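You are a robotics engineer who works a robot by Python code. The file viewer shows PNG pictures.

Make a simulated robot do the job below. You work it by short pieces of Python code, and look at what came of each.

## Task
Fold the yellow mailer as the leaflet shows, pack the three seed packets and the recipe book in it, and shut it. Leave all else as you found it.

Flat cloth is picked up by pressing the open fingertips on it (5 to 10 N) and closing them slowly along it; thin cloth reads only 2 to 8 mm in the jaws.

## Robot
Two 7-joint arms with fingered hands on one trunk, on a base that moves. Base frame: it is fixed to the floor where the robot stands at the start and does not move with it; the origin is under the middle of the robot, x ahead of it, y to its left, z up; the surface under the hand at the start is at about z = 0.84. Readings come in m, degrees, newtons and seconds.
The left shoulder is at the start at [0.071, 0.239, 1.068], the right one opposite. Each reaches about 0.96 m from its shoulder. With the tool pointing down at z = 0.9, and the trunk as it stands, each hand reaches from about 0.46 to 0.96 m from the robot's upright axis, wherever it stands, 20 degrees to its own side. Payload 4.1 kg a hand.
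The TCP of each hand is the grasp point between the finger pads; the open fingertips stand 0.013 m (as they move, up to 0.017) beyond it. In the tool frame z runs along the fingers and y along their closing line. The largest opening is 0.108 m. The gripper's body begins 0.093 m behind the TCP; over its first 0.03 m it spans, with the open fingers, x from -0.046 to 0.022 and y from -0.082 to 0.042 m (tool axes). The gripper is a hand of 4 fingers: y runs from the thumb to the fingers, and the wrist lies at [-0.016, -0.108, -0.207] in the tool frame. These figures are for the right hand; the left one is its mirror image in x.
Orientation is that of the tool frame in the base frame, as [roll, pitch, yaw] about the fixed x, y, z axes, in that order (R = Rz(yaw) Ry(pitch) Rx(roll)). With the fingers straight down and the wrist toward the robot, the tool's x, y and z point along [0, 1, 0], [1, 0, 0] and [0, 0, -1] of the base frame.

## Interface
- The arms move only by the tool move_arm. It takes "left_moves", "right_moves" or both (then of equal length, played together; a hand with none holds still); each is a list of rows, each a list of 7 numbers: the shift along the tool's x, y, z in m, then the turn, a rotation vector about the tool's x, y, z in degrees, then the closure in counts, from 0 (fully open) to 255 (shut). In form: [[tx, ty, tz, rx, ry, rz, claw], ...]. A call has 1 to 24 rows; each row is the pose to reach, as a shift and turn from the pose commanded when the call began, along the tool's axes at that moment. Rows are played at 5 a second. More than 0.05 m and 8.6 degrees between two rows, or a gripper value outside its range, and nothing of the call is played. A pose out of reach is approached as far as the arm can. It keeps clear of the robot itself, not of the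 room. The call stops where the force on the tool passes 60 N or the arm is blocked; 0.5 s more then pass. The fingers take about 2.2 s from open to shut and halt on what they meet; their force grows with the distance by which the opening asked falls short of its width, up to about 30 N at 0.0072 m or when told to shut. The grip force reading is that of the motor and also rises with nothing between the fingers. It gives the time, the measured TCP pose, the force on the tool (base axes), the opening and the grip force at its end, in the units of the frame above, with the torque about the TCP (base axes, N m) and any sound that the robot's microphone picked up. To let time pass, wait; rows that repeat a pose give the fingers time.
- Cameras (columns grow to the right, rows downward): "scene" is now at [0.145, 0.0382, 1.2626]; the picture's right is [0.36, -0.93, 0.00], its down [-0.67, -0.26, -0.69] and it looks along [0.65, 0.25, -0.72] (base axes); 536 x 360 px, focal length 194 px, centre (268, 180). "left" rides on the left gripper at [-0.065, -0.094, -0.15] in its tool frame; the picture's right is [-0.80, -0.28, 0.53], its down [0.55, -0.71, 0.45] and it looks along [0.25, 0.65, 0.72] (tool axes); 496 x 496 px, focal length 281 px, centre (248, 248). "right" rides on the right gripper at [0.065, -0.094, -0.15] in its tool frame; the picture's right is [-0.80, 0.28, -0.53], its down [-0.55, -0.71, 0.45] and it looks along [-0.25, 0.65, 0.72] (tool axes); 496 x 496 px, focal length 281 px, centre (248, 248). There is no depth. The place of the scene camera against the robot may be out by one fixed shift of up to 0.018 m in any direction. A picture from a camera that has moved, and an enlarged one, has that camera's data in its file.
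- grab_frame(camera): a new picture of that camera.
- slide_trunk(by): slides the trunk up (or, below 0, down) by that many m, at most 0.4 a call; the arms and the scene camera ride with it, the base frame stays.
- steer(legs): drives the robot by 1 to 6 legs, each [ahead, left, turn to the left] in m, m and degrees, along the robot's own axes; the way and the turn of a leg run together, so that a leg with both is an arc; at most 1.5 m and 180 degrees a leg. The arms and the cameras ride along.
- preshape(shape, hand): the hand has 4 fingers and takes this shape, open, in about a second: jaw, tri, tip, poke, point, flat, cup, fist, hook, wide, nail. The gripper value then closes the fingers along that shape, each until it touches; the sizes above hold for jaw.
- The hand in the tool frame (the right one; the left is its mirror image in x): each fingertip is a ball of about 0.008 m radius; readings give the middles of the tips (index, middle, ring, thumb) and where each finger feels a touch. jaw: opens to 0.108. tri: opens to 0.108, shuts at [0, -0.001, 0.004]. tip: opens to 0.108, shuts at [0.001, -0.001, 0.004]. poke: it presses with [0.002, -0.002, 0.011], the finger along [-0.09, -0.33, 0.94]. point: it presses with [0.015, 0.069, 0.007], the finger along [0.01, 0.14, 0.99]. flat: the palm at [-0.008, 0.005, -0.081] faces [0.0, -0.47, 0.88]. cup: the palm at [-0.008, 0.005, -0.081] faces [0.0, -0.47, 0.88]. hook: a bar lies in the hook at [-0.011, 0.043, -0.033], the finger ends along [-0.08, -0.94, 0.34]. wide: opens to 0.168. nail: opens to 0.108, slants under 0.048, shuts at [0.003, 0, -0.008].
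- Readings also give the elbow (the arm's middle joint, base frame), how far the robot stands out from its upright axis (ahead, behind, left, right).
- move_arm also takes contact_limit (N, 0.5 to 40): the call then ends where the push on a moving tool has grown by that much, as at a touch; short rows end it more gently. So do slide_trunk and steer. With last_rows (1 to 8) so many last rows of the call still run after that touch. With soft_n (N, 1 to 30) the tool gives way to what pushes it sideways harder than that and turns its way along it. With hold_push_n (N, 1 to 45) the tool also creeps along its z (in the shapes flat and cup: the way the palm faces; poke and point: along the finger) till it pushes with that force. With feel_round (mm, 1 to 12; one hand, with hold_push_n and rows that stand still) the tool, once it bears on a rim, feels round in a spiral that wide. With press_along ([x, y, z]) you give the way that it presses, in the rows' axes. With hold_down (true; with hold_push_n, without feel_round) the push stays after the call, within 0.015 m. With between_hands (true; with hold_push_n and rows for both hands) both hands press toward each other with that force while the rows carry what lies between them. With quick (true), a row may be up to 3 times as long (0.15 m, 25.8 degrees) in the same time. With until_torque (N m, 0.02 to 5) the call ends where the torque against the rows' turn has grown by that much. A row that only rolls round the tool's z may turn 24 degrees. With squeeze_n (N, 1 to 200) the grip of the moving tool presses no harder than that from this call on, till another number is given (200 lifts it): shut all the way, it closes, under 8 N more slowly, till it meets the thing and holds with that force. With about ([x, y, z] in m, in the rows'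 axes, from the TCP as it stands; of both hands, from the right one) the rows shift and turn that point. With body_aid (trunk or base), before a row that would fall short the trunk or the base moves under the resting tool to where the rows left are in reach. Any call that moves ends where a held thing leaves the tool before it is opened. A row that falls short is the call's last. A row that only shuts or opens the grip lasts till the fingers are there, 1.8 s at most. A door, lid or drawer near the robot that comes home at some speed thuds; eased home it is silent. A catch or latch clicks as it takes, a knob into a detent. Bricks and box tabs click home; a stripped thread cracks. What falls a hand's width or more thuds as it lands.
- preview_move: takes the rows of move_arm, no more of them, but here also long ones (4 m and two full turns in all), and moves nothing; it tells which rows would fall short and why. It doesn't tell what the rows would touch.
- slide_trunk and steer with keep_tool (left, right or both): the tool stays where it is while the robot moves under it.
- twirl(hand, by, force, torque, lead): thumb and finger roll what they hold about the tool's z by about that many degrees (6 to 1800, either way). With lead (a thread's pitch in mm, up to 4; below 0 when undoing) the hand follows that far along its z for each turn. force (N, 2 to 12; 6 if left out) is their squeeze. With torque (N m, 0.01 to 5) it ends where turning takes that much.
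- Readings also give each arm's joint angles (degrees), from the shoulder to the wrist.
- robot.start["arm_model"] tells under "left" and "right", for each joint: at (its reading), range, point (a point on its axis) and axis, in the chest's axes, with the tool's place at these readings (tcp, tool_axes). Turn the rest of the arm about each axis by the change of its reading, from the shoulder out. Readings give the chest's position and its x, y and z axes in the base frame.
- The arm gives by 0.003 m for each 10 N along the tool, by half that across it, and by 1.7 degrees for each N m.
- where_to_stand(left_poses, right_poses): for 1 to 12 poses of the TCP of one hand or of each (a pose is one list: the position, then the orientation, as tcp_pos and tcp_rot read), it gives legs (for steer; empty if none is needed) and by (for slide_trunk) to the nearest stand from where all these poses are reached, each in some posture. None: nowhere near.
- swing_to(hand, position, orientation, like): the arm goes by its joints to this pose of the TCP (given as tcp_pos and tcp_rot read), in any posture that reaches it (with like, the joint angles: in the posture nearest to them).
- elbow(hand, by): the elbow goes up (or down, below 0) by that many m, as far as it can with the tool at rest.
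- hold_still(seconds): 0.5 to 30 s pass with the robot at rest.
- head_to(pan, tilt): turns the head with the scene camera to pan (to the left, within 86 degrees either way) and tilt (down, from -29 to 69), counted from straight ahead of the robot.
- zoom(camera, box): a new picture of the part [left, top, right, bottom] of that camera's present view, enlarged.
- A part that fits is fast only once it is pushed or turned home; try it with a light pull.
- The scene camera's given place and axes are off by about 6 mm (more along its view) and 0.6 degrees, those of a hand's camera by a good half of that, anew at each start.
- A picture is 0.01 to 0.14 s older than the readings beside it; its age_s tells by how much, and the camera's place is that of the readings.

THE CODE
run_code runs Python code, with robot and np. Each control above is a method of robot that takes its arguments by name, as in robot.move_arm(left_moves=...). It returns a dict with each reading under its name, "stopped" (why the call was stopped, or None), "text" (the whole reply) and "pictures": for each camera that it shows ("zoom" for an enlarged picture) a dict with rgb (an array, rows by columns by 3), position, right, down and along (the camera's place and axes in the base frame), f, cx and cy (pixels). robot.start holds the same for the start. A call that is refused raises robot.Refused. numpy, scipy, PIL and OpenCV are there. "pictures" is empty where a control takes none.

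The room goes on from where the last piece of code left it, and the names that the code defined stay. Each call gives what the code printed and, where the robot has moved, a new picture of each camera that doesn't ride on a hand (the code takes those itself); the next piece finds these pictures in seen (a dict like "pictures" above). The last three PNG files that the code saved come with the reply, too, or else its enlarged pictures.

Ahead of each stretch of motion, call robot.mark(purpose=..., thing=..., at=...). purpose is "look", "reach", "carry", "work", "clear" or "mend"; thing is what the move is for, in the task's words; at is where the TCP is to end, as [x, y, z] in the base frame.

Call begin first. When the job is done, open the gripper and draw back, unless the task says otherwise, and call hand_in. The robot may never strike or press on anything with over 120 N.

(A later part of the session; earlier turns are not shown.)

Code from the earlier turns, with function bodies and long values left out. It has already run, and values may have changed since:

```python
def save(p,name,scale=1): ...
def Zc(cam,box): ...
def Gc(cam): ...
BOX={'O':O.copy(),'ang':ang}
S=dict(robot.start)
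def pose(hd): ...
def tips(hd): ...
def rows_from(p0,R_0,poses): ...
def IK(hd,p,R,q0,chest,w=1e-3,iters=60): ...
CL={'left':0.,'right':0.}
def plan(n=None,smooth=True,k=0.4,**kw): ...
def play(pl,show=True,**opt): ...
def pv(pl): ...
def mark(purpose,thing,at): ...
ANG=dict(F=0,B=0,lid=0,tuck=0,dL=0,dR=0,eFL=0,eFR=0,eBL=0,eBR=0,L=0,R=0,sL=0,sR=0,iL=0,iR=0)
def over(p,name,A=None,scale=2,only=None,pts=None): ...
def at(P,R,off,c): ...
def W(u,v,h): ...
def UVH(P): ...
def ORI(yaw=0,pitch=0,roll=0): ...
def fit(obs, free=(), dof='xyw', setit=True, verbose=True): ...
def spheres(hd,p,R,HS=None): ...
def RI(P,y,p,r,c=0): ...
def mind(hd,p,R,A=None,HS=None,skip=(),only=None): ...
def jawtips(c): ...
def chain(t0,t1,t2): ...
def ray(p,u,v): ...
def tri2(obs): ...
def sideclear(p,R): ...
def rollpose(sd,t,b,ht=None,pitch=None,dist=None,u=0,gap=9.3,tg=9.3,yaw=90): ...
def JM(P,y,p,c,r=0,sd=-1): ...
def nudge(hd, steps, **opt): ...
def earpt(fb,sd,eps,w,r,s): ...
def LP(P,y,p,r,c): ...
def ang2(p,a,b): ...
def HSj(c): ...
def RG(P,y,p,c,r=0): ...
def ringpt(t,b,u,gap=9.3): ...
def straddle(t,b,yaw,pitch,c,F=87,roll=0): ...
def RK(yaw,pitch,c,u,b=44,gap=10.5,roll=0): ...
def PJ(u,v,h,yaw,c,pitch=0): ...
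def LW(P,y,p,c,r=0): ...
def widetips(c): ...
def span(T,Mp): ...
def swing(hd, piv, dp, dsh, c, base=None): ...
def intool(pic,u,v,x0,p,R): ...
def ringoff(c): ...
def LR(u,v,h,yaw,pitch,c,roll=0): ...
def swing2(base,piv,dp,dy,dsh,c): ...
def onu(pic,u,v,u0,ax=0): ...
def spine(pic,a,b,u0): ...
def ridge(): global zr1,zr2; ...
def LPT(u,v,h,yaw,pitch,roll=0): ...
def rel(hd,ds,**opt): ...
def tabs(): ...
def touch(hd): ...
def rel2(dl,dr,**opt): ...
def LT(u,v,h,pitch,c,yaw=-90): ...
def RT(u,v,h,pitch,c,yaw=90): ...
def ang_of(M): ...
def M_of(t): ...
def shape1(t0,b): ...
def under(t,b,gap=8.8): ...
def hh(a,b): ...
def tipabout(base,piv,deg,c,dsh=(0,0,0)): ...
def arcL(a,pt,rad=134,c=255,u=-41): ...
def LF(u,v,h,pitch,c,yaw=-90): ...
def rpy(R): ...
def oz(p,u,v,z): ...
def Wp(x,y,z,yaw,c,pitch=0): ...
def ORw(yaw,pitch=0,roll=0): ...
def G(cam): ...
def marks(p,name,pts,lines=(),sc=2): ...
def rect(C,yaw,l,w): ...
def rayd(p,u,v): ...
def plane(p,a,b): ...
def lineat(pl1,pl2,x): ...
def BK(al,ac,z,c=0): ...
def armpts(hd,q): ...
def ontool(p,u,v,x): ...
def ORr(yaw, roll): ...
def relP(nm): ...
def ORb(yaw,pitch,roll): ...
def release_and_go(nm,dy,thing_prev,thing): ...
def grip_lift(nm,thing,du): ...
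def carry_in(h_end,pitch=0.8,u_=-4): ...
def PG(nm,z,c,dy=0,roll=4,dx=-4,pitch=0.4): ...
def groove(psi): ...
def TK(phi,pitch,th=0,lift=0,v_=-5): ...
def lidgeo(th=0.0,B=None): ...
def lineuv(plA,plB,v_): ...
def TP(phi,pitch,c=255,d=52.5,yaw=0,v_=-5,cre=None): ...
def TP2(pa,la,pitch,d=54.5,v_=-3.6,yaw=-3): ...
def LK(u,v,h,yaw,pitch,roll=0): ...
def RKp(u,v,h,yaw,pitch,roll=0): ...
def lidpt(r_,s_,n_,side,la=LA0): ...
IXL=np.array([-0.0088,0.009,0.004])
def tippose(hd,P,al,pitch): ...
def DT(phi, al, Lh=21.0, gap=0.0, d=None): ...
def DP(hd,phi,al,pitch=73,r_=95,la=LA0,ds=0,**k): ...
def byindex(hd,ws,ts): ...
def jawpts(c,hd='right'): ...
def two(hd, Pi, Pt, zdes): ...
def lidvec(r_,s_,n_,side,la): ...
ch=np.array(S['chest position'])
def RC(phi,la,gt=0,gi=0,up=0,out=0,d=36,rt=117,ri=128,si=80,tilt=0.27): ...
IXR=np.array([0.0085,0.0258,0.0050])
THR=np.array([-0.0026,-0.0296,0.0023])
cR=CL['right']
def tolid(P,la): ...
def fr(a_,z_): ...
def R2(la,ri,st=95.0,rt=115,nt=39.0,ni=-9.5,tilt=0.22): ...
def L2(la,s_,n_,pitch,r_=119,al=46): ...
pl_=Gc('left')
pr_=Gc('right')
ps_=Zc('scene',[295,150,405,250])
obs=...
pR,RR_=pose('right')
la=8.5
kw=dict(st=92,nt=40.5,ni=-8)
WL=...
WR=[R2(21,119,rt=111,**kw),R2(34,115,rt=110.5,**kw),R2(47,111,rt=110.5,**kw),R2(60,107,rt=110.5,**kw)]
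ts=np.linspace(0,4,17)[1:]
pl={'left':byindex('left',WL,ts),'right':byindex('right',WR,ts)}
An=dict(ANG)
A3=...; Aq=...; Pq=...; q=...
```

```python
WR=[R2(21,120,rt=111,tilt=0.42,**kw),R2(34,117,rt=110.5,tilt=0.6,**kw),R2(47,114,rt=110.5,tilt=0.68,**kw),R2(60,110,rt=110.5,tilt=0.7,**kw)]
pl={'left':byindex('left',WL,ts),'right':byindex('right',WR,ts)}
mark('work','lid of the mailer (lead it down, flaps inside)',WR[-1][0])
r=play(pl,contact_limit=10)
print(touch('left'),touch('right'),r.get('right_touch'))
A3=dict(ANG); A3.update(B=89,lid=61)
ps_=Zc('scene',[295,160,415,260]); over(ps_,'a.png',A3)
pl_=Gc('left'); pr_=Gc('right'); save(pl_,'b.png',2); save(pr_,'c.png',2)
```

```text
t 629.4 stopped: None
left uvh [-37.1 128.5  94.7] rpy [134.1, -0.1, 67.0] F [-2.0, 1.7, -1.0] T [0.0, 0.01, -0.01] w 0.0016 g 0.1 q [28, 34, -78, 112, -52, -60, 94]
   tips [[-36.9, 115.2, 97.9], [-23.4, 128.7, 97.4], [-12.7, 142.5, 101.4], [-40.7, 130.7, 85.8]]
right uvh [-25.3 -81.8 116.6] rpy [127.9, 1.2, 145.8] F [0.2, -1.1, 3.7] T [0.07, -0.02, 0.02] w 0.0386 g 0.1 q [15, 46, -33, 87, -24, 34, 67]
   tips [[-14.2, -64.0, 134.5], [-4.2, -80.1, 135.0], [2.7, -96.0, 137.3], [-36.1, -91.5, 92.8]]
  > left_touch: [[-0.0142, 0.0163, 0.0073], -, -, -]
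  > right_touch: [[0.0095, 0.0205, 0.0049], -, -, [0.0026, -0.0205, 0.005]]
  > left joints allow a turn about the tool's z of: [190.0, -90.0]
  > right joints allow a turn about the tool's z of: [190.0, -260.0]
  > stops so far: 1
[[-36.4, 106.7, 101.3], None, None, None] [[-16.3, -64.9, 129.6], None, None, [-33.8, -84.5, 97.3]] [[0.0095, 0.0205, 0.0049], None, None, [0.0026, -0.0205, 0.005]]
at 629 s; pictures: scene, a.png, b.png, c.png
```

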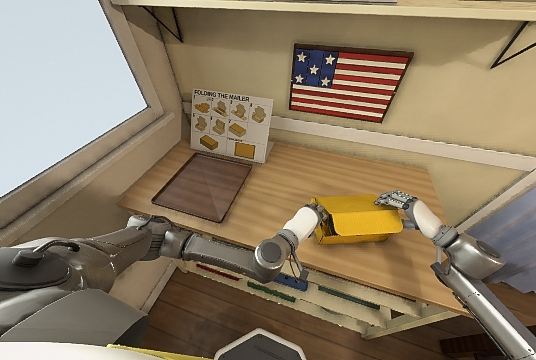

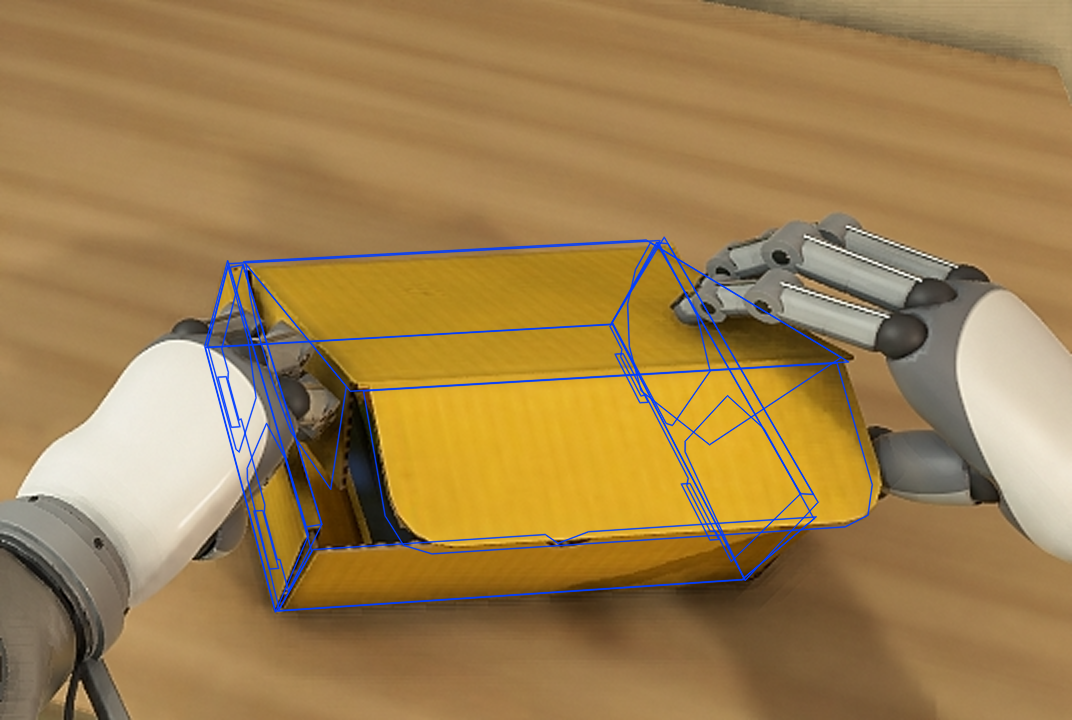

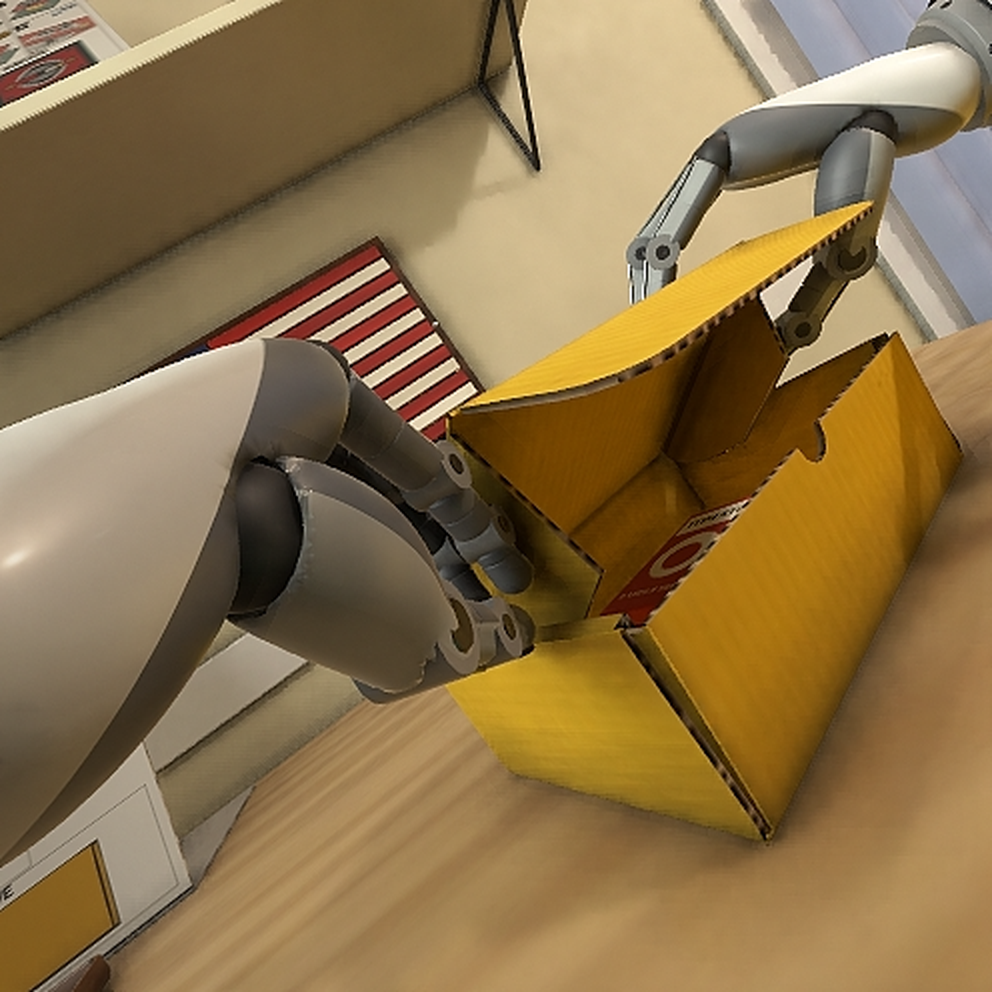

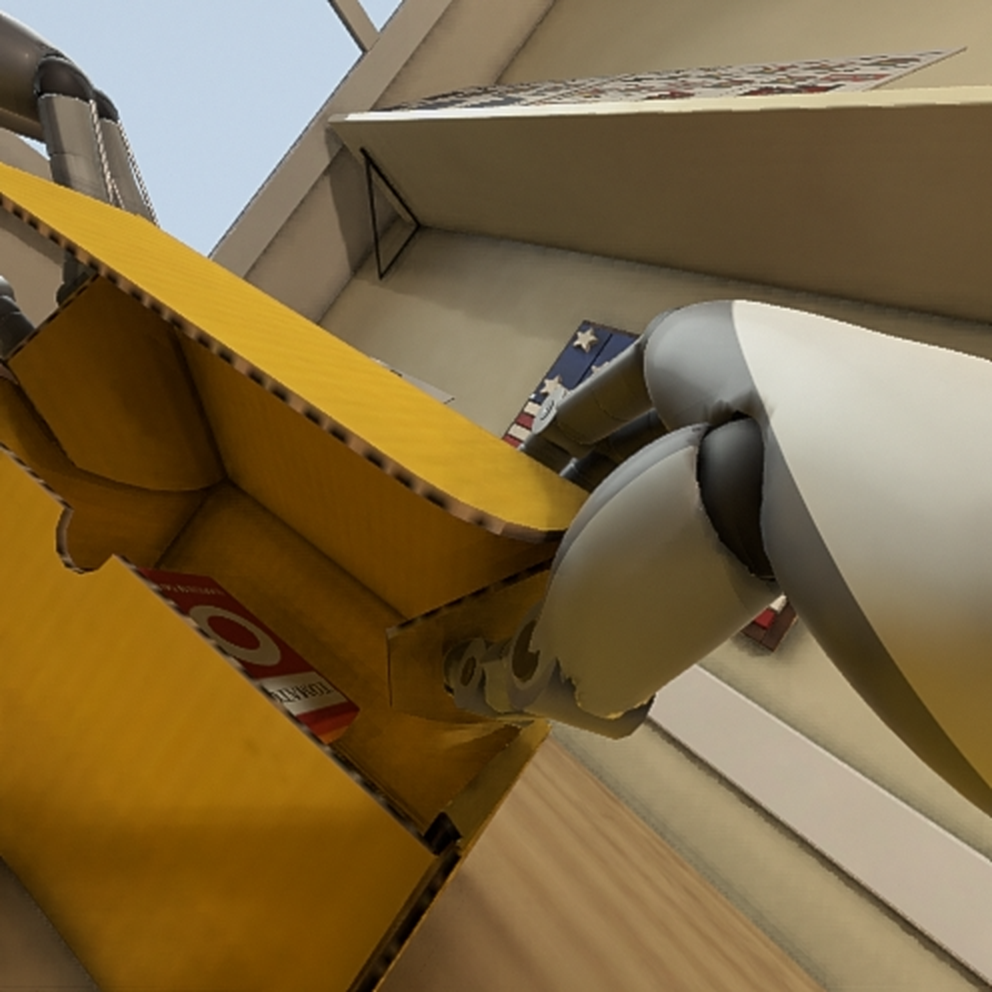

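```python
obs=[(ps_,282,611,'base',3),(ps_,752,584,'base',0),(ps_,317,548,'F',5),(ps_,353,388,'lid',2),(ps_,852,358,'lid',1),(ps_,247,266,'lid',3),(pl_,767,843,'base',3),(pl_,450,413,'lid',2),(pl_,601,571,'dL',5)]
ANG.update(B=89,lid=61,dL=97)
o=fit(obs,['B','lid','dL'],dof='xyw',setit=True); print(ANG)
print(UVH(tri2([(ps_,353,388),(pl_,450,413)])),UVH(tri2([(ps_,317,548),(pl_,636,633)])))
eS=plane(ps_,(430,543),(840,522)); eR=plane(pr_,(20,215),(470,518)); eL=plane(pl_,(640,372),(860,212))
def lineuv(plA,plB,v_):
    n3=BOX['R'][:,1]; x=np.linalg.solve(np.array([plA[0],plB[0],n3]),np.array([plA[1],plB[1],n3@W(0,v_,0)])); return np.round(UVH(x),1)
print('tuck edge',lineuv(eS,eR,-40),lineuv(eS,eL,20))
fS=plane(ps_,(330,548),(420,543)); fL=plane(pl_,(640,628),(885,338)); print('front top',lineuv(fS,fL,60))
I0=UVH(tips('right')[0]); print(I0,[np.round(UVH(t_),1).tolist() for t_ in tips('right')])
```

```text
O [0.6153 0.1602 0.8415] rpy [0.0, 0.0, 23.6] {'B': np.float64(90.8), 'lid': np.float64(57.1), 'dL': np.float64(94.1)} res [10.  8.  8.  7.  2.  2. 17.  5.  1.]
{'F': np.float64(85.65458558180146), 'B': np.float64(90.76852733395938), 'lid': np.float64(57.11761944084402), 'tuck': 54, 'dL': np.float64(94.0841644081639), 'dR': np.float64(124.1813262465388), 'eFL': 90, 'eFR': 90, 'eBL': 90, 'eBR': 90, 'L': 90, 'R': 90, 'sL': 78, 'sR': 78, 'iL': 102, 'iR': 102}
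[-53.7749 109.8228 154.7141] [-80.8587 116.2145  71.4365]
tuck edge [-113.3  -40.   129.4] [-114.1   20.   131.2]
front top [-85.8  60.   75.9]
[-12.5131 -64.4985 134.491 ] [[-12.5, -64.5, 134.5], [-2.3, -80.5, 135.0], [4.8, -96.3, 137.3], [-34.1, -92.4, 92.8]]
at 629 s; pictures: none, as the robot has not moved
```

```python
HG=np.array([77.8,72.5]); ANG.update(B=90.2,lid=58.8,tuck=52,dL=89,dR=89)
def creasept(la): return HG+151.5*np.array([-np.sin(np.radians(la)),np.cos(np.radians(la))])
def thumbon(la,pa,v_,d=43,gap=0):
    a_=np.radians(pa); P=creasept(la)+d*np.array([-np.sin(a_),np.cos(a_)])+(9.0+gap)*np.array([np.cos(a_),np.sin(a_)])
    return np.array([P[0],v_,P[1]])
print(creasept(59),thumbon(59,110,-68))
I0=np.array([-12.5,-64.5,134.3])
zn=BOX['R'].T@pose('right')[1][:,2]; print('z now',zn)
TS=[([-42,-121,95],[0.67,0.47,-0.6]),([-66,-124,120],[0.35,0.35,-0.87]),([-72,-122,154],[0.0,0.12,-1]),([-82,-104,160],[0,0.05,-1]),([-90,-82,156],[0,0,-1]),(thumbon(59,110,-70,gap=4),[0,0,-1])]
WR=[two('right',I0,np.array(t_,float),z_) for t_,z_ in TS]
print([ (round(w[2]),rpy(BOX['R'].T@w[1])) for w in WR])
def LB(u_,v_,h_,yaw,pitch): return at(W(u_,v_,h_),ORI(yaw,pitch),IXL,248)
WL=[LB(-36,134,101,-47,46),LB(-10,150,135,-55,36),LB(60,120,150,-68,24),LB(105,30,130,-80,14),LB(104,-50,95,-85,10),LB(93,-66,61,-85,10)]
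ts=np.linspace(0,6,25)[1:]
pl={'left':byindex('left',WL,ts),'right':byindex('right',WR,ts)}
for i in range(24):
    a_,b_=pl['left'][i],pl['right'][i]
    m1=mind('left',a_[0],a_[1],ANG,HSj(248)); m2=mind('right',b_[0],b_[1],ANG,HSj(b_[2]),only=('tuck','R','sR','F'))
    ix_=UVH(b_[0]+b_[1]@jawpts(b_[2])[0])
    print(i,round(m1[0]),m1[1],round(m2[0]),m2[1],hh(spheres('left',a_[0],a_[1],HSj(248)),spheres('right',b_[0],b_[1],HSj(b_[2]))),np.round(ix_,1),round(b_[2]))
pv(pl)
```

```text
[-52.0608 150.5283] [-95.5458 -68.     144.2786]
z now [ 0.6744  0.4098 -0.6142]
[(117, [142.8, 13.7, 132.0]), (102, [168.6, -0.2, 128.9]), (93, [-167.0, -3.1, 124.2]), (95, [-163.1, 0.1, 110.3]), (99, [-166.0, 2.2, 94.0]), (91, [-172.0, 1.2, 85.0])]
0 4 ixtip/dL 9 thbase/tuck (178, 'ixtip', 'ixtip') [-11.9 -65.7 134.8] 155
1 8 ixtip/dL 9 thtip/sR (183, 'ixtip', 'ixtip') [-12.  -66.2 134.9] 142
2 13 ixtip/dL 10 thtip/sR (187, 'ixtip', 'ixtip') [-12.2 -65.8 134.8] 130
3 18 ixtip/dL 12 thtip/sR (190, 'ixtip', 'ixtip') [-12.5 -64.5 134.3] 117
4 24 ixtip/dL 16 thtip/sR (195, 'ixtip', 'ixtip') [-11.3 -65.2 133.5] 113
5 30 ixtip/dL 22 thMCP/tuck (199, 'ixtip', 'ixtip') [-11.8 -65.3 133.7] 109
6 34 ixtip/dL 18 thIP/tuck (202, 'ixtip', 'ixtip') [-12.6 -64.9 134.2] 105
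7 35 ixtip/dL 15 thIP/tuck (202, 'ixtip', 'ixtip') [-12.5 -64.5 134.3] 102
8 34 ixtip/dL 13 thIP/tuck (197, 'ixtip', 'ixtip') [-12.1 -64.2 134.6] 99
9 36 ixtip/dL 14 thtip/tuck (191, 'ixtip', 'ixDIP') [-11.8 -64.1 135.6] 97
10 43 ixtip/dL 12 thtip/tuck (184, 'ixPIP', 'ixPIP') [-11.8 -64.3 135.9] 95
11 51 ixtip/dL 13 thtip/tuck (177, 'ixPIP', 'ixPIP') [-12.5 -64.5 134.3] 93
12 54 thtip/dL 11 thtip/tuck (168, 'ixPIP', 'ixPIP') [-12.  -65.3 134.7] 93
13 55 thtip/lid 9 thtip/tuck (151, 'ixPIP', 'ixPIP') [-12.  -65.2 134.9] 94
14 56 thtip/lid 9 thtip/tuck (133, 'ixPIP', 'ixPIP') [-12.2 -64.8 134.8] 95
15 55 thtip/lid 10 thtip/tuck (119, 'ixPIP', 'ixPIP') [-12.5 -64.5 134.3] 95
16 50 thtip/lid 10 thtip/tuck (108, 'ixPIP', 'ixPIP') [-12.3 -64.4 134.5] 96
17 43 ixtip/lid 10 thtip/tuck (100, 'ixPIP', 'ixPIP') [-12.2 -64.1 134.6] 97
18 35 ixtip/lid 9 thtip/tuck (94, 'palm1', 'ixMCP') [-12.2 -64.  134.4] 98
19 27 ixtip/lid 9 thtip/tuck (90, 'palm1', 'ixMCP') [-12.5 -64.5 134.3] 99
20 20 ixtip/lid 8 thtip/tuck (86, 'palm1', 'ixPIP') [-12.4 -64.1 134.5] 97
21 14 ixtip/lid 7 thtip/tuck (83, 'palm1', 'ixPIP') [-12.4 -63.9 134.5] 95
22 11 ixtip/B 5 thtip/tuck (80, 'palm1', 'ixPIP') [-12.4 -64.  134.5] 93
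23 8 ixtip/B 4 thtip/tuck (80, 'palm1', 'ixPIP') [-12.5 -64.5 134.3] 91
rows 24
right hand would fall short: row 19, 20, 21, 22, 23, 24 (row 19: joint 3, 7 at its end (1 is at the shoulder); short by 0.003 m and 3.0 degrees; another posture of the arm reaches the last pose; with body_aid the robot looks for a place from which the rows are in reach)
left fingertips at the last pose, as now bent (base frame): [[0.727, 0.136, 0.903], [0.743, 0.145, 0.904], [0.759, 0.154, 0.908], [0.724, 0.156, 0.902]]
right fingertips at the last pose, as now bent (base frame): [[0.614, 0.092, 0.978], [0.621, 0.074, 0.978], [0.626, 0.059, 0.983], [0.568, 0.065, 0.986]]
at 629 s; pictures: scene
```

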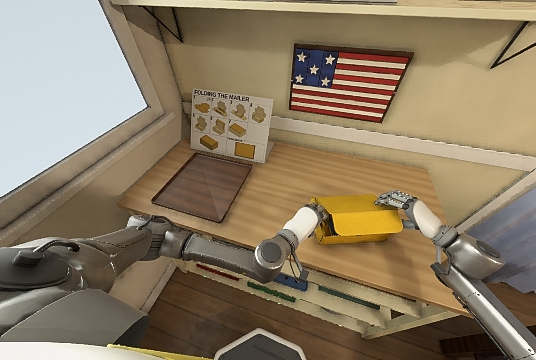

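```python
IL=np.array([-24.0,14.0,141.3])
TL0=thumbon(59,110,24,gap=5)
wEnd=two('left',IL,TL0,[0,0,-1]); print(wEnd[2],rpy(BOX['R'].T@wEnd[1]))
cE=wEnd[2]
w3=two('left',IL+[0,75,42],TL0+[6,92,26],[0.1,-0.1,-1]); w4=two('left',IL+[0,8,22],TL0+[0,10,22],[0,0,-1])
w2=LB(-42,142,150,-33,30); w2=(w2[0],w2[1],190)
WL=[LB(-37,133,102,-47,46),w2,(w3[0],w3[1],cE+12),(w4[0],w4[1],cE),wEnd]
wT1=two('right',I0,np.array([-42,-121,95.]),[0.67,0.47,-0.6])
tsL=np.r_[np.linspace(0,1,4)[1:],np.linspace(1,5,19)[1:]]
pl={'left':byindex('left',WL,tsL),'right':byindex('right',[wT1],np.r_[np.linspace(0,1,5)[1:],np.ones(17)])}
for i in range(21):
    a_,b_=pl['left'][i],pl['right'][i]
    m1=mind('left',a_[0],a_[1],ANG,HSj(a_[2]))
    print(i,round(m1[0]),m1[1],hh(spheres('left',a_[0],a_[1],HSj(a_[2])),spheres('right',b_[0],b_[1],HSj(b_[2]))),round(a_[2]),round(b_[2]))
pv(pl)
q=IK('left',wEnd[0],wEnd[1],np.array(S['left_joint angles'],float),ch)[0]; Pq,Aq=armpts('left',q); print(np.round(q),np.round([UVH(x) for x in Pq[3:]]).tolist(),np.round(Aq[5],2))
Pq,Aq=armpts('right',S['right_joint angles']); print(np.round([UVH(x) for x in Pq[3:]]).tolist())
```

```text
118.37223213267875 [-175.3, -0.8, 91.7]
0 6 ixtip/dL (179, 'ixtip', 'ixtip') 248 155
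1 13 ixtip/dL (185, 'ixtip', 'ixtip') 248 142
2 17 ixtip/dL (189, 'ixtip', 'ixtip') 248 130
3 18 ixtip/dL (189, 'ixtip', 'ixtip') 235 117
4 19 ixtip/dL (189, 'ixtip', 'ixtip') 222 117
5 21 ixtip/dL (189, 'ixtip', 'ixtip') 209 117
6 22 ixtip/dL (190, 'ixtip', 'ixtip') 196 117
7 25 ixtip/dL (189, 'ixtip', 'ixtip') 183 117
8 26 ixtip/dL (183, 'ixtip', 'ixtip') 170 117
9 29 ixtip/dL (173, 'ixtip', 'ixDIP') 157 117
10 31 thtip/tuck (160, 'ixtip', 'ixDIP') 144 117
11 29 thtip/tuck (148, 'ixtip', 'ixDIP') 130 117
12 29 thtip/tuck (132, 'ixtip', 'ixDIP') 128 117
13 28 ixtip/lid (113, 'ixtip', 'ixDIP') 125 117
14 24 ixtip/lid (94, 'ixtip', 'ixDIP') 122 117
15 20 ixtip/lid (81, 'ixtip', 'ixDIP') 120 117
16 16 ixtip/lid (76, 'ixtip', 'ixDIP') 118 117
17 13 ixtip/lid (73, 'ixtip', 'ixDIP') 118 117
18 9 ixtip/lid (70, 'ixtip', 'ixDIP') 118 117
19 4 mdtip/lid (67, 'ixtip', 'ixtip') 118 117
20 -1 mdtip/lid (66, 'ixtip', 'ixtip') 118 117
rows 21
left hand would fall short: row 13, 14, 15, 16, 17, 18, 19, 20, 21 (row 13: the arm would meet the robot's body; short by 0.008 m and 2.0 degrees; another posture of the arm reaches the last pose; with body_aid the robot looks for a place from which the rows are in reach)
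left fingertips at the last pose, as now bent (base frame): [[0.563, 0.15, 0.986], [0.554, 0.167, 0.987], [0.547, 0.184, 0.991], [0.542, 0.149, 0.989]]
right fingertips at the last pose, as now bent (base frame): [[0.628, 0.089, 0.969], [0.644, 0.081, 0.974], [0.658, 0.073, 0.981], [0.626, 0.043, 0.942]]
[  37.  -22.  -38.   85.  -26. -115.   66.] [[-246.0, 294.0, 178.0], [-227.0, 190.0, 209.0], [-152.0, 31.0, 363.0], [-123.0, 32.0, 317.0]] [-0.53 -0.69 -0.49]
[[-544.0, -177.0, 191.0], [-445.0, -199.0, 148.0], [-212.0, -217.0, 161.0], [-166.0, -188.0, 161.0]]
at 629 s; pictures: scene
```

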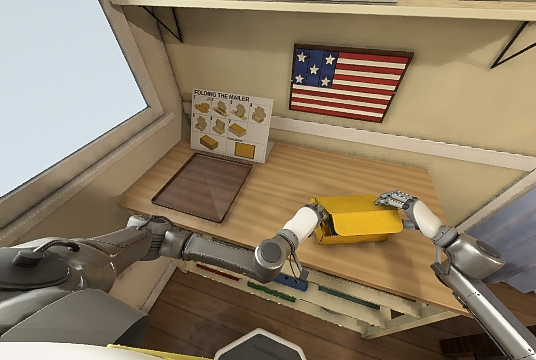

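```python
def idxon(la,r_,v_,gap=0):
    P=lidpt(r_,0,-(8.2+gap),1,la); P[1]=v_; return P
def mk(vi,vt,tilt,ri=134):
    IL=idxon(59,ri,vi); TL0=thumbon(59,110,vt,gap=4)
    wEnd=two('left',IL,TL0,[0.1,-tilt,-1]); cE=wEnd[2]
    w3=two('left',IL+[0,75,34],TL0+[6,80,24],[0.2,-tilt,-1]); w4=two('left',IL+[0,10,20],TL0+[0,11,20],[0.1,-tilt,-1])
    w2=LB(-42,142,150,-38,32); w2=(w2[0],w2[1],195)
    return [LB(-37,133,102,-47,46),w2,(w3[0],w3[1],cE+12),(w4[0],w4[1],cE),wEnd]
for vi,vt,tilt in ((25,62,0.15),(25,62,0.35),(15,62,0.3),(35,70,0.3)):
    WL=mk(vi,vt,tilt); w=WL[-1]
    pl={'left':byindex('left',WL,tsL)}
    q=IK('left',w[0],w[1],np.array(S['left_joint angles'],float),ch)[0]
    print(vi,vt,tilt,round(w[2]),rpy(BOX['R'].T@w[1]),np.round(q),mind('left',w[0],w[1],ANG,HSj(w[2]),skip=('ixtip',)))
    rr=robot.preview_move(left_moves=rows_from('left',pl['left'])) if False else pv(pl)
```

```text
25 62 0.15 119 [179.2, 4.8, 69.5] [  43.    4.  -58.  110.    5. -109.   77.] (np.float64(2.617449225392246), 'mdtip/lid')
rows 21
every row is in reach
left fingertips at the last pose, as now bent (base frame): [[0.548, 0.167, 0.99], [0.546, 0.186, 0.99], [0.545, 0.204, 0.992], [0.528, 0.174, 0.991]]
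25 62 0.35 119 [-179.2, 14.2, 69.7] [  41.    9.  -57.  114.    9. -102.   83.] (np.float64(-0.13103164868884587), 'mdtip/lid')
rows 21
every row is in reach
left fingertips at the last pose, as now bent (base frame): [[0.548, 0.167, 0.991], [0.546, 0.185, 0.987], [0.545, 0.204, 0.987], [0.528, 0.174, 0.991]]
15 62 0.3 106 [-179.8, 10.4, 63.0] [  45.   10.  -59.  113.   13. -100.   79.] (np.float64(2.0180785044695355), 'mdtip/lid')
rows 21
every row is in reach
left fingertips at the last pose, as now bent (base frame): [[0.549, 0.161, 0.991], [0.55, 0.18, 0.988], [0.551, 0.198, 0.989], [0.53, 0.17, 0.991]]
35 70 0.3 122 [-179.5, 12.2, 71.1] [  41.    8.  -57.  114.    7. -105.   82.] (np.float64(0.229697469364325), 'mdtip/lid')
rows 21
every row is in reach
left fingertips at the last pose, as now bent (base frame): [[0.544, 0.175, 0.991], [0.542, 0.194, 0.988], [0.541, 0.212, 0.988], [0.524, 0.182, 0.991]]
at 629 s; pictures: scene
```

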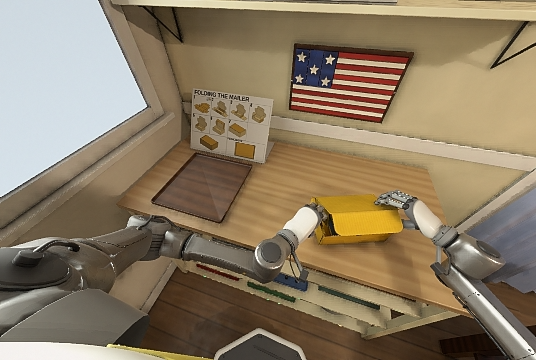

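```python
WL=mk(20,58,0.3); wEnd=WL[-1]; cE=wEnd[2]
DL=np.linalg.norm(np.subtract(*jawpts(cE,'left')))*1000
def pushpose(la,pa,vt=58,vi=20,d=43,gap=0,tilt=0.3,gi=0):
    T=thumbon(la,pa,vt,d=d,gap=gap); rs=np.linspace(150,60,901)
    ds=np.array([np.linalg.norm(idxon(la,r_,vi,gi)-T) for r_ in rs]); ri=rs[np.argmin(abs(ds-DL))]
    I=idxon(la,ri,vi,gi); a_=(I-T); a_[1]=0; a_/=np.linalg.norm(a_); z=np.array([a_[2]+0.1,-tilt,-a_[0]])
    w=two('left',I,T,z); return (w[0],w[1],cE),ri
q=IK('left',wEnd[0],wEnd[1],np.array(S['left_joint angles'],float),ch)[0]
for la_,pa_ in ((59,118),(59.5,135),(60,150),(61,163),(65,168),(69,171)):
    w,ri=pushpose(la_,pa_); q=IK('left',w[0],w[1],q,ch)[0]; A3=dict(ANG); A3.update(lid=la_-0.2,tuck=pa_-la_)
    print(la_,pa_,round(ri),rpy(BOX['R'].T@w[1]),np.round(q),mind('left',w[0],w[1],A3,HSj(cE),skip=('ixtip','thtip')),mind('left',w[0],w[1],A3,HSj(cE),only=('F',)))
pl={'left':byindex('left',WL,tsL),'right':byindex('right',[wT1],np.r_[np.linspace(0,1,5)[1:],np.ones(17)])}
print(min(mind('left',a_[0],a_[1],ANG,HSj(a_[2]))[0] for a_ in pl['left'][2:18]), min(hh(spheres('left',a_[0],a_[1],HSj(a_[2])),spheres('right',b_[0],b_[1],HSj(b_[2])))[0] for a_,b_ in zip(pl['left'],pl['right'])))
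mark('reach','tuck flap and lid of the mailer',wEnd[0])
r=play(pl)
print(r.get('left_touch'),r.get('right_touch'))
ps_=Zc('scene',[285,150,425,265]); over(ps_,'a.png',ANG)
pl_=Gc('left'); pr_=Gc('right'); save(pl_,'b.png',2); over(pr_,'c.png',ANG)
```

```text
59 118 132 [173.1, 8.6, 67.7] [  43.    8.  -63.  112.    1. -102.   82.] (np.float64(1.6918787724155582), 'mdtip/lid') (np.float64(60.31749495901006), 'thtip/F')
59.5 135 128 [164.4, 4.9, 66.7] [  43.    9.  -70.  110.   -8. -101.   84.] (np.float64(2.7328369040468203), 'mdtip/lid') (np.float64(46.84837728441749), 'thtip/F')
60 150 122 [159.3, 2.7, 66.3] [  44.   10.  -74.  108.  -14. -100.   85.] (np.float64(3.270140379833597), 'mdtip/lid') (np.float64(36.65163004964909), 'thtip/F')
61 163 114 [157.1, 1.7, 66.3] [ 44.  11. -75. 107. -16. -98.  86.] (np.float64(3.391281308639801), 'mdtip/lid') (np.float64(29.345329339279942), 'thtip/F')
65 168 113 [153.5, 0.1, 66.2] [ 43.  11. -78. 105. -20. -98.  87.] (np.float64(3.3278603521448797), 'mdtip/lid') (np.float64(18.176868472017905), 'thtip/F')
69 171 114 [149.8, -1.5, 66.2] [ 43.  10. -81. 103. -24. -98.  89.] (np.float64(3.284348152881307), 'mdtip/lid') (np.float64(7.380482039017348), 'thtip/F')
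13.208244160360337 75
t 634.7 stopped: None
left uvh [-64.7  40.9 151.8] rpy [-179.4, 11.7, 93.0] F [0.6, -0.6, -0.4] T [0.01, 0.0, -0.01] w 0.0581 g 0.0 q [49, 12, -63, 115, 15, -103, 91]
   tips [[-33.0, 19.4, 149.2], [-27.3, 36.7, 145.3], [-20.5, 52.1, 145.6], [-98.1, 57.7, 148.5]]
right uvh [-26.6 -94.5 118.1] rpy [142.7, 13.6, 155.7] F [0.0, 0.7, 1.0] T [0.0, -0.01, -0.04] w 0.0585 g 0.0 q [24, 56, -42, 87, -35, 34, 72]
   tips [[-12.4, -64.5, 133.5], [1.1, -76.2, 139.9], [9.2, -90.2, 146.1], [-41.6, -120.7, 94.2]]
  > right_touch: [[0.0123, 0.0313, 0.0053], -, -, -]
  > left joints allow a turn about the tool's z of: [270.0, -20.0]
  > right joints allow a turn about the tool's z of: [190.0, -250.0]
  > stops so far: 1
None [[0.0123, 0.0313, 0.0053], None, None, None]
at 635 s; pictures: scene, a.png, b.png, c.png
```

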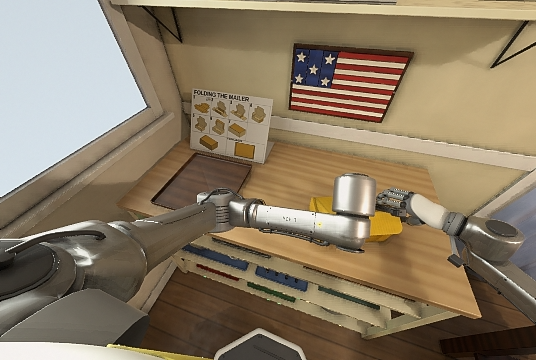

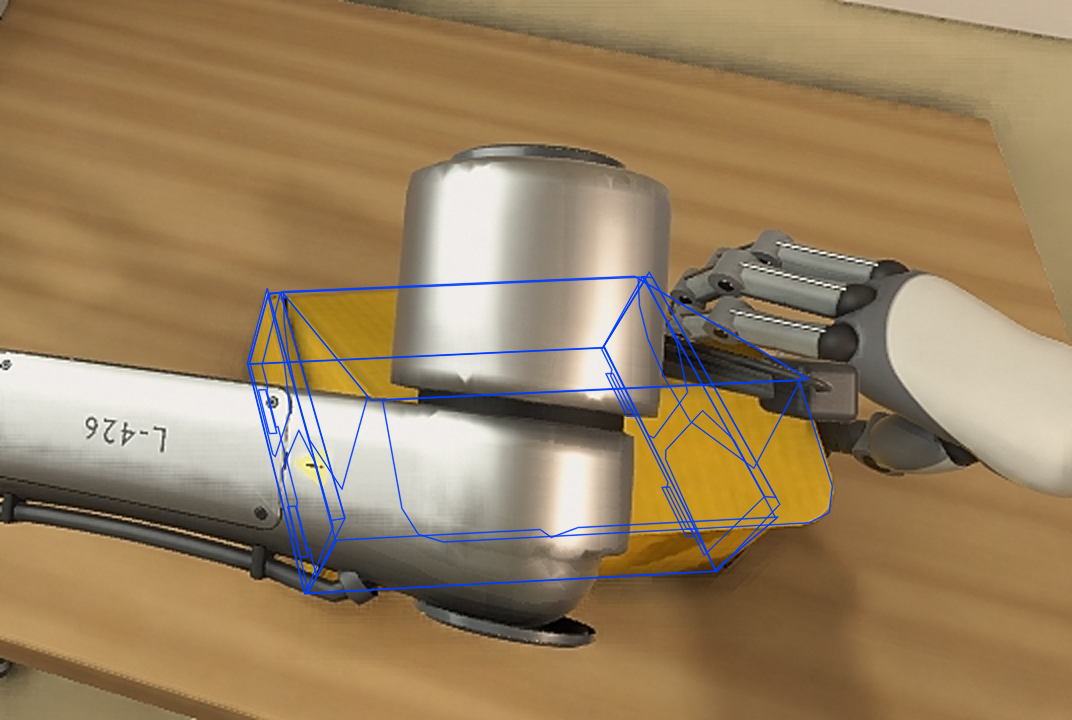

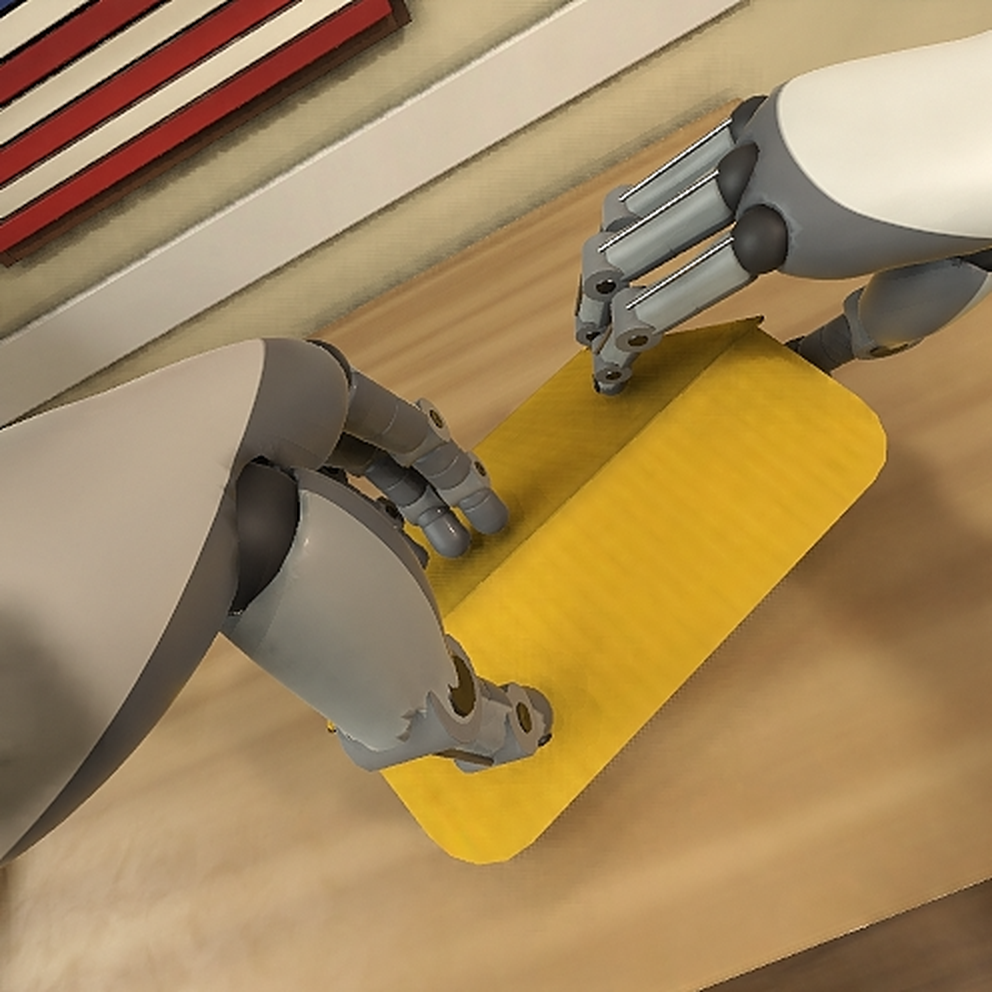

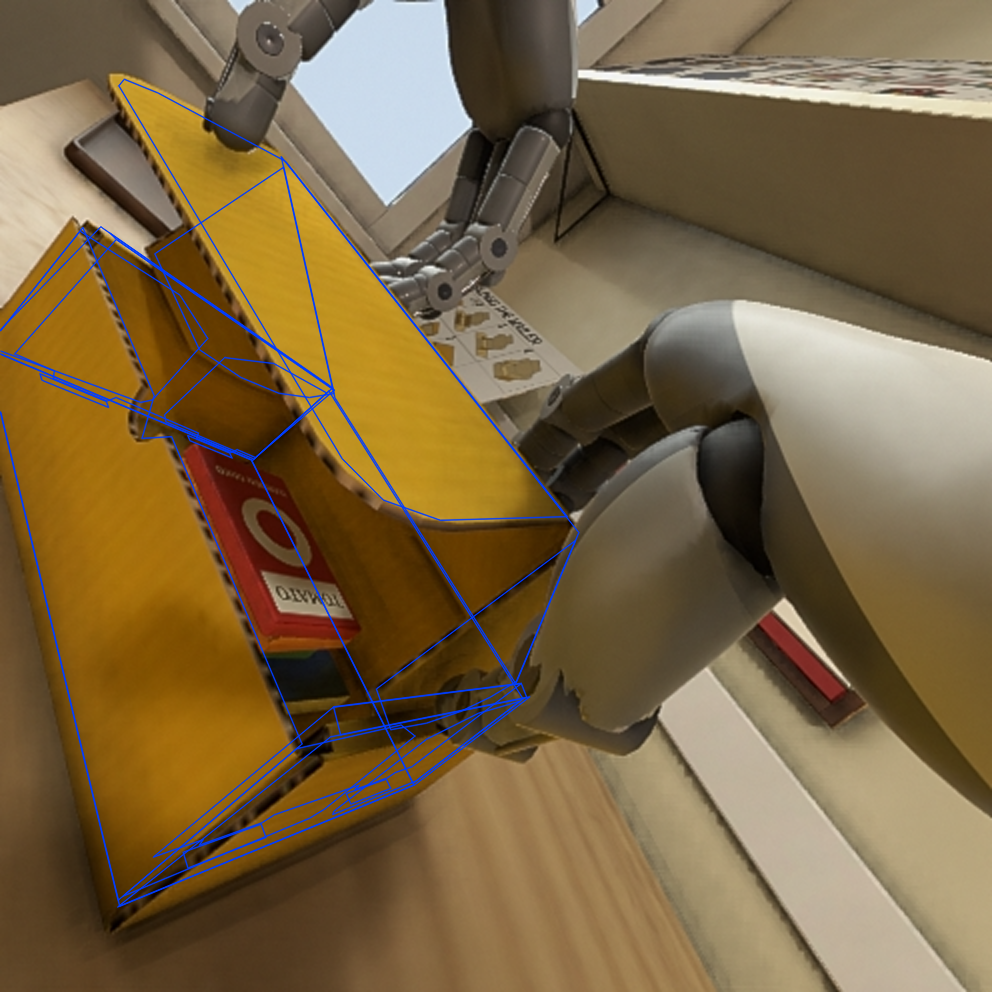

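```python
IXRc=np.array([0.0088,0.009,0.004])
def RB(u_,v_,h_,yaw,pitch,c=248):
    w=at(W(u_,v_,h_),ORI(yaw,pitch),jawpts(c)[0],c); return w
pR,RR_=pose('right')
WR=[(pR+BOX['R']@np.array([0.008,-0.012,0.022]),RR_,122),RB(50,-85,160,70,28,165),RB(100,-35,130,76,16,220),RB(102,35,92,80,11,248),RB(91,48,60,80,10,248)]
pl={'right':byindex('right',WR,np.linspace(0,5,19)[1:])}
SLs=spheres('left',*pose('left'),HSj(cE))
for i,b_ in enumerate(pl['right']):
    m2=mind('right',b_[0],b_[1],ANG,HSj(b_[2])); print(i,round(m2[0]),m2[1],hh(SLs,spheres('right',b_[0],b_[1],HSj(b_[2]))),round(b_[2]))
pv(pl)
q=IK('right',WR[-1][0],WR[-1][1],np.array(S['right_joint angles'],float),ch)[0]; Pq,Aq=armpts('right',q); print(np.round(q),np.round([UVH(x) for x in Pq[3:]]).tolist(),np.round(Aq[5],2))
Pq,Aq=armpts('left',S['left_joint angles']); print(np.round([UVH(x) for x in Pq[3:]]).tolist(),np.round(BOX['R'].T@Aq[5],2))
```

```text
0 4 ixtip/lid (77, 'ixtip', 'ixtip') 118
1 11 ixtip/lid (81, 'ixtip', 'ixtip') 120
2 13 thtip/dR (84, 'ixtip', 'ixtip') 121
3 16 thtip/dR (88, 'ixtip', 'ixtip') 127
4 19 thtip/dR (97, 'ixtip', 'ixtip') 139
5 27 thtip/dR (110, 'ixDIP', 'ixtip') 151
6 35 thtip/dR (120, 'ixDIP', 'ixtip') 163
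7 39 thtip/dR (124, 'ixDIP', 'ixtip') 177
8 42 thtip/lid (126, 'ixDIP', 'ixDIP') 192
9 46 thtip/lid (126, 'ixPIP', 'ixPIP') 208
10 47 thtip/lid (126, 'ixPIP', 'ixPIP') 222
11 43 thtip/lid (122, 'mdPIP', 'ixPIP') 229
12 36 thtip/lid (114, 'ixPIP', 'cam') 237
13 27 ixtip/lid (94, 'ixPIP', 'cam') 245
14 19 ixtip/lid (85, 'ixPIP', 'cam') 248
15 12 ixtip/lid (77, 'ixPIP', 'cam') 248
16 9 ixtip/B (72, 'ixPIP', 'cam') 248
17 6 ixtip/B (68, 'ixPIP', 'cam') 248
rows 18
every row is in reach
right fingertips at the last pose, as now bent (base frame): [[0.674, 0.266, 0.905], [0.692, 0.272, 0.905], [0.709, 0.275, 0.909], [0.703, 0.198, 0.893]]
[ 66.  26. -79.  35. -42.  69.  78.] [[-236.0, -106.0, 326.0], [-140.0, -142.0, 283.0], [88.0, -110.0, 244.0], [95.0, -70.0, 207.0]] [0.05 0.7  0.72]
[[-67.0, 429.0, 212.0], [-97.0, 325.0, 234.0], [-148.0, 132.0, 354.0], [-120.0, 112.0, 310.0]] [-0.79  0.18 -0.59]
at 635 s; pictures: scene
```

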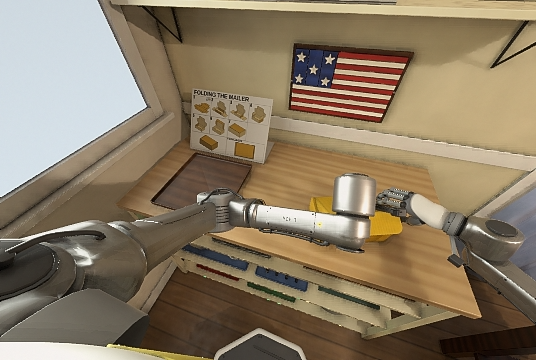

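```python
WR[-1]=RB(89,48,60,80,10,248)
pl={'right':byindex('right',WR,np.linspace(0,5,19)[1:])}
pLc=pose('left')[0]+pose('left')[1]@np.array([-0.065,-0.094,-0.15]); Pq,Aq=armpts('right',q)
seg=[Pq[3]+(Pq[5]+0.045*Aq[5]-Pq[3])*t_ for t_ in np.linspace(0,1,20)]
print('L cam',np.round(UVH(pLc)),'to R forearm axis',min(np.linalg.norm(s_-pLc) for s_ in seg))
mark('reach','back wall of the mailer (stop it from sliding)',WR[-1][0])
r=play(pl)
print(r.get('left_touch'),r.get('right_touch'),r['left_wrist_force'])
ps_=Zc('scene',[285,150,425,265]); over(ps_,'a.png',ANG)
pl_=Gc('left'); pr_=Gc('right'); over(pl_,'b.png',ANG); save(pr_,'c.png',2)
```

```text
L cam [-163.   43.  313.] to R forearm axis 0.14343448918728288
Traceback (most recent call last):
  File "code285", line 7, in <module>
    r=play(pl)
  File "code13", line 39, in play
    res=upd(robot.move_arm(**a,**opt)); LOG.append(res['text'])
            ~~~~~~~~~~~~~~^^^^^^^^^^^
Refused: row 5 steps farther than a row can; nothing moved
at 635 s; pictures: scene
```

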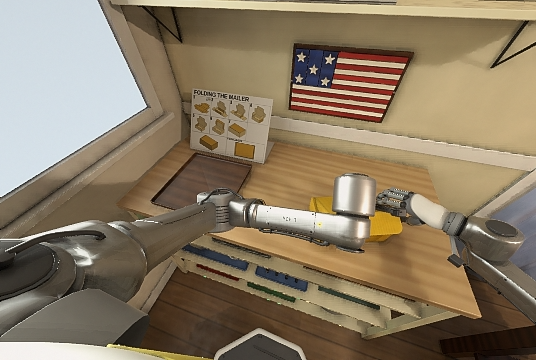

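```python
import inspect
print(ANG,BOX,CL)
for w in WR: print(np.round(UVH(w[0]),1), np.round(rpy(w[1]),1), w[2])
print(np.round(UVH(pose('right')[0]),1), np.round(rpy(pose('right')[1]),1))
```

```text
{'F': np.float64(85.65458558180146), 'B': 90.2, 'lid': 58.8, 'tuck': 52, 'dL': 89, 'dR': 89, 'eFL': 90, 'eFR': 90, 'eBL': 90, 'eBR': 90, 'L': 90, 'R': 90, 'sL': 78, 'sR': 78, 'iL': 102, 'iR': 102} {'O': array([0.6153, 0.1602, 0.8415]), 'ang': np.float64(0.4118977034706618), 'R': array([[ 0.9165, -0.4   ,  0.    ],
       [ 0.4   ,  0.9165,  0.    ],
       [ 0.    ,  0.    ,  1.    ]])} {'left': 117.97207232232056, 'right': 117.05458634980126}
[ -18.6 -106.5  140.1] [142.7  13.6 155.7] 122
[  49.8 -111.9  151.1] [ 152.    -0.  -176.4] 165
[105.  -52.2 129.7] [ 164.     0.  -170.4] 220
[109.2  24.   94.2] [ 169.     0.  -166.4] 248
[96.2 37.  62.4] [ 170.     0.  -166.4] 248
[-26.6 -94.5 118.1] [142.7  13.6 155.7]
at 635 s; pictures: none, as the robot has not moved
```

```python
pl=plan(right=WR,n=18)
print(type(pl), pl.keys() if isinstance(pl,dict) else len(pl))
rows=np.array(pl['right_moves']) if isinstance(pl,dict) and 'right_moves' in pl else None
print(np.round(rows,3) if rows is not None else pl)
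```

```text
<class 'dict'> dict_keys(['right'])
{'right': [(array([0.6357, 0.0573, 0.9748]), array([[-0.8858,  0.1975,  0.4199],
       [ 0.4   ,  0.7836,  0.4753],
       [-0.2351,  0.589 , -0.7732]]), 119.8411285907968), (array([0.6433, 0.0551, 0.9824]), array([[-0.8938,  0.1906,  0.4059],
       [ 0.3855,  0.7888,  0.4786],
       [-0.2289,  0.5843, -0.7786]]), 123.40975764761677), (array([0.6512, 0.0556, 0.9849]), array([[-0.9189,  0.1664,  0.3578],
       [ 0.3359,  0.8056,  0.488 ],
       [-0.207 ,  0.5686, -0.7961]]), 128.18938906236235), (array([0.6598, 0.0568, 0.9872]), array([[-0.9428,  0.1381,  0.3034],
       [ 0.2798,  0.8224,  0.4953],
       [-0.1811,  0.5519, -0.814 ]]), 133.49233410203828), (array([0.6687, 0.0589, 0.9892]), array([[-0.9642,  0.1057,  0.2432],
       [ 0.2179,  0.8385,  0.4994],
       [-0.1512,  0.5345, -0.8315]]), 139.2581772191085), (array([0.6779, 0.062 , 0.9907]), array([[-0.9815,  0.0694,  0.1783],
       [ 0.151 ,  0.8532,  0.4993],
       [-0.1175,  0.5169, -0.8479]]), 145.41243794219284), (array([0.6873, 0.0662, 0.9918]), array([[-0.9935,  0.0297,  0.1097],
       [ 0.0804,  0.8656,  0.4942],
       [-0.0803,  0.4998, -0.8624]]), 151.86883392750136), (array([0.6967, 0.0715, 0.9924]), array([[-0.9992, -0.0128,  0.0389],
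       [ 0.0076,  0.8752,  0.4837],
       [-0.0402,  0.4836, -0.8743]]), 158.53190260418918), (array([0.7061, 0.0779, 0.9926]), array([[-0.998 , -0.0567, -0.0297],
       [-0.064 ,  0.8826,  0.4658],
       [-0.0002,  0.4668, -0.8844]]), 165.8040045042791), (array([0.7172, 0.0959, 0.9888]), array([[-0.9951, -0.091 , -0.0376],
       [-0.0984,  0.91  ,  0.4029],
       [-0.0025,  0.4046, -0.9145]]), 183.94828572153455), (array([0.7276, 0.1253, 0.9806]), array([[-0.9912, -0.1251, -0.0429],
       [-0.1322,  0.9315,  0.3388],
       [-0.0024,  0.3415, -0.9399]]), 201.8112595670062), (array([0.7324, 0.1532, 0.9717]), array([[-0.9863, -0.1583, -0.0458],
       [-0.1648,  0.9472,  0.2751],
       [-0.0002,  0.2789, -0.9603]]), 219.12016605105353), (array([0.729 , 0.1778, 0.9633]), array([[-0.9826, -0.1801, -0.0462],
       [-0.1859,  0.9509,  0.2475],
       [-0.0006,  0.2518, -0.9678]]), 227.94577237669677), (array([0.721 , 0.2017, 0.9541]), array([[-0.9787, -0.1999, -0.0461],
       [-0.2052,  0.9529,  0.2233],
       [-0.0007,  0.228 , -0.9737]]), 235.80940033021938), (array([0.7119, 0.219 , 0.944 ]), array([[-0.9749, -0.2181, -0.0455],
       [-0.2228,  0.9539,  0.2009],
       [-0.0004,  0.206 , -0.9786]]), 243.04171414856327), (array([0.7039, 0.2271, 0.9327]), array([[-0.972 , -0.2306, -0.0443],
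       [-0.2348,  0.9546,  0.1833],
       [ 0.    ,  0.1886, -0.982 ]]), 248.0), (array([0.6961, 0.2312, 0.9184]), array([[-0.972 , -0.231 , -0.0424],
       [-0.2348,  0.9561,  0.1755],
       [ 0.    ,  0.1806, -0.9836]]), 248.0), (array([0.6886, 0.2326, 0.9039]), array([[-0.972 , -0.2313, -0.0408],
       [-0.2348,  0.9573,  0.1688],
       [ 0.    ,  0.1736, -0.9848]]), 248.0)]}
at 635 s; pictures: none, as the robot has not moved
```

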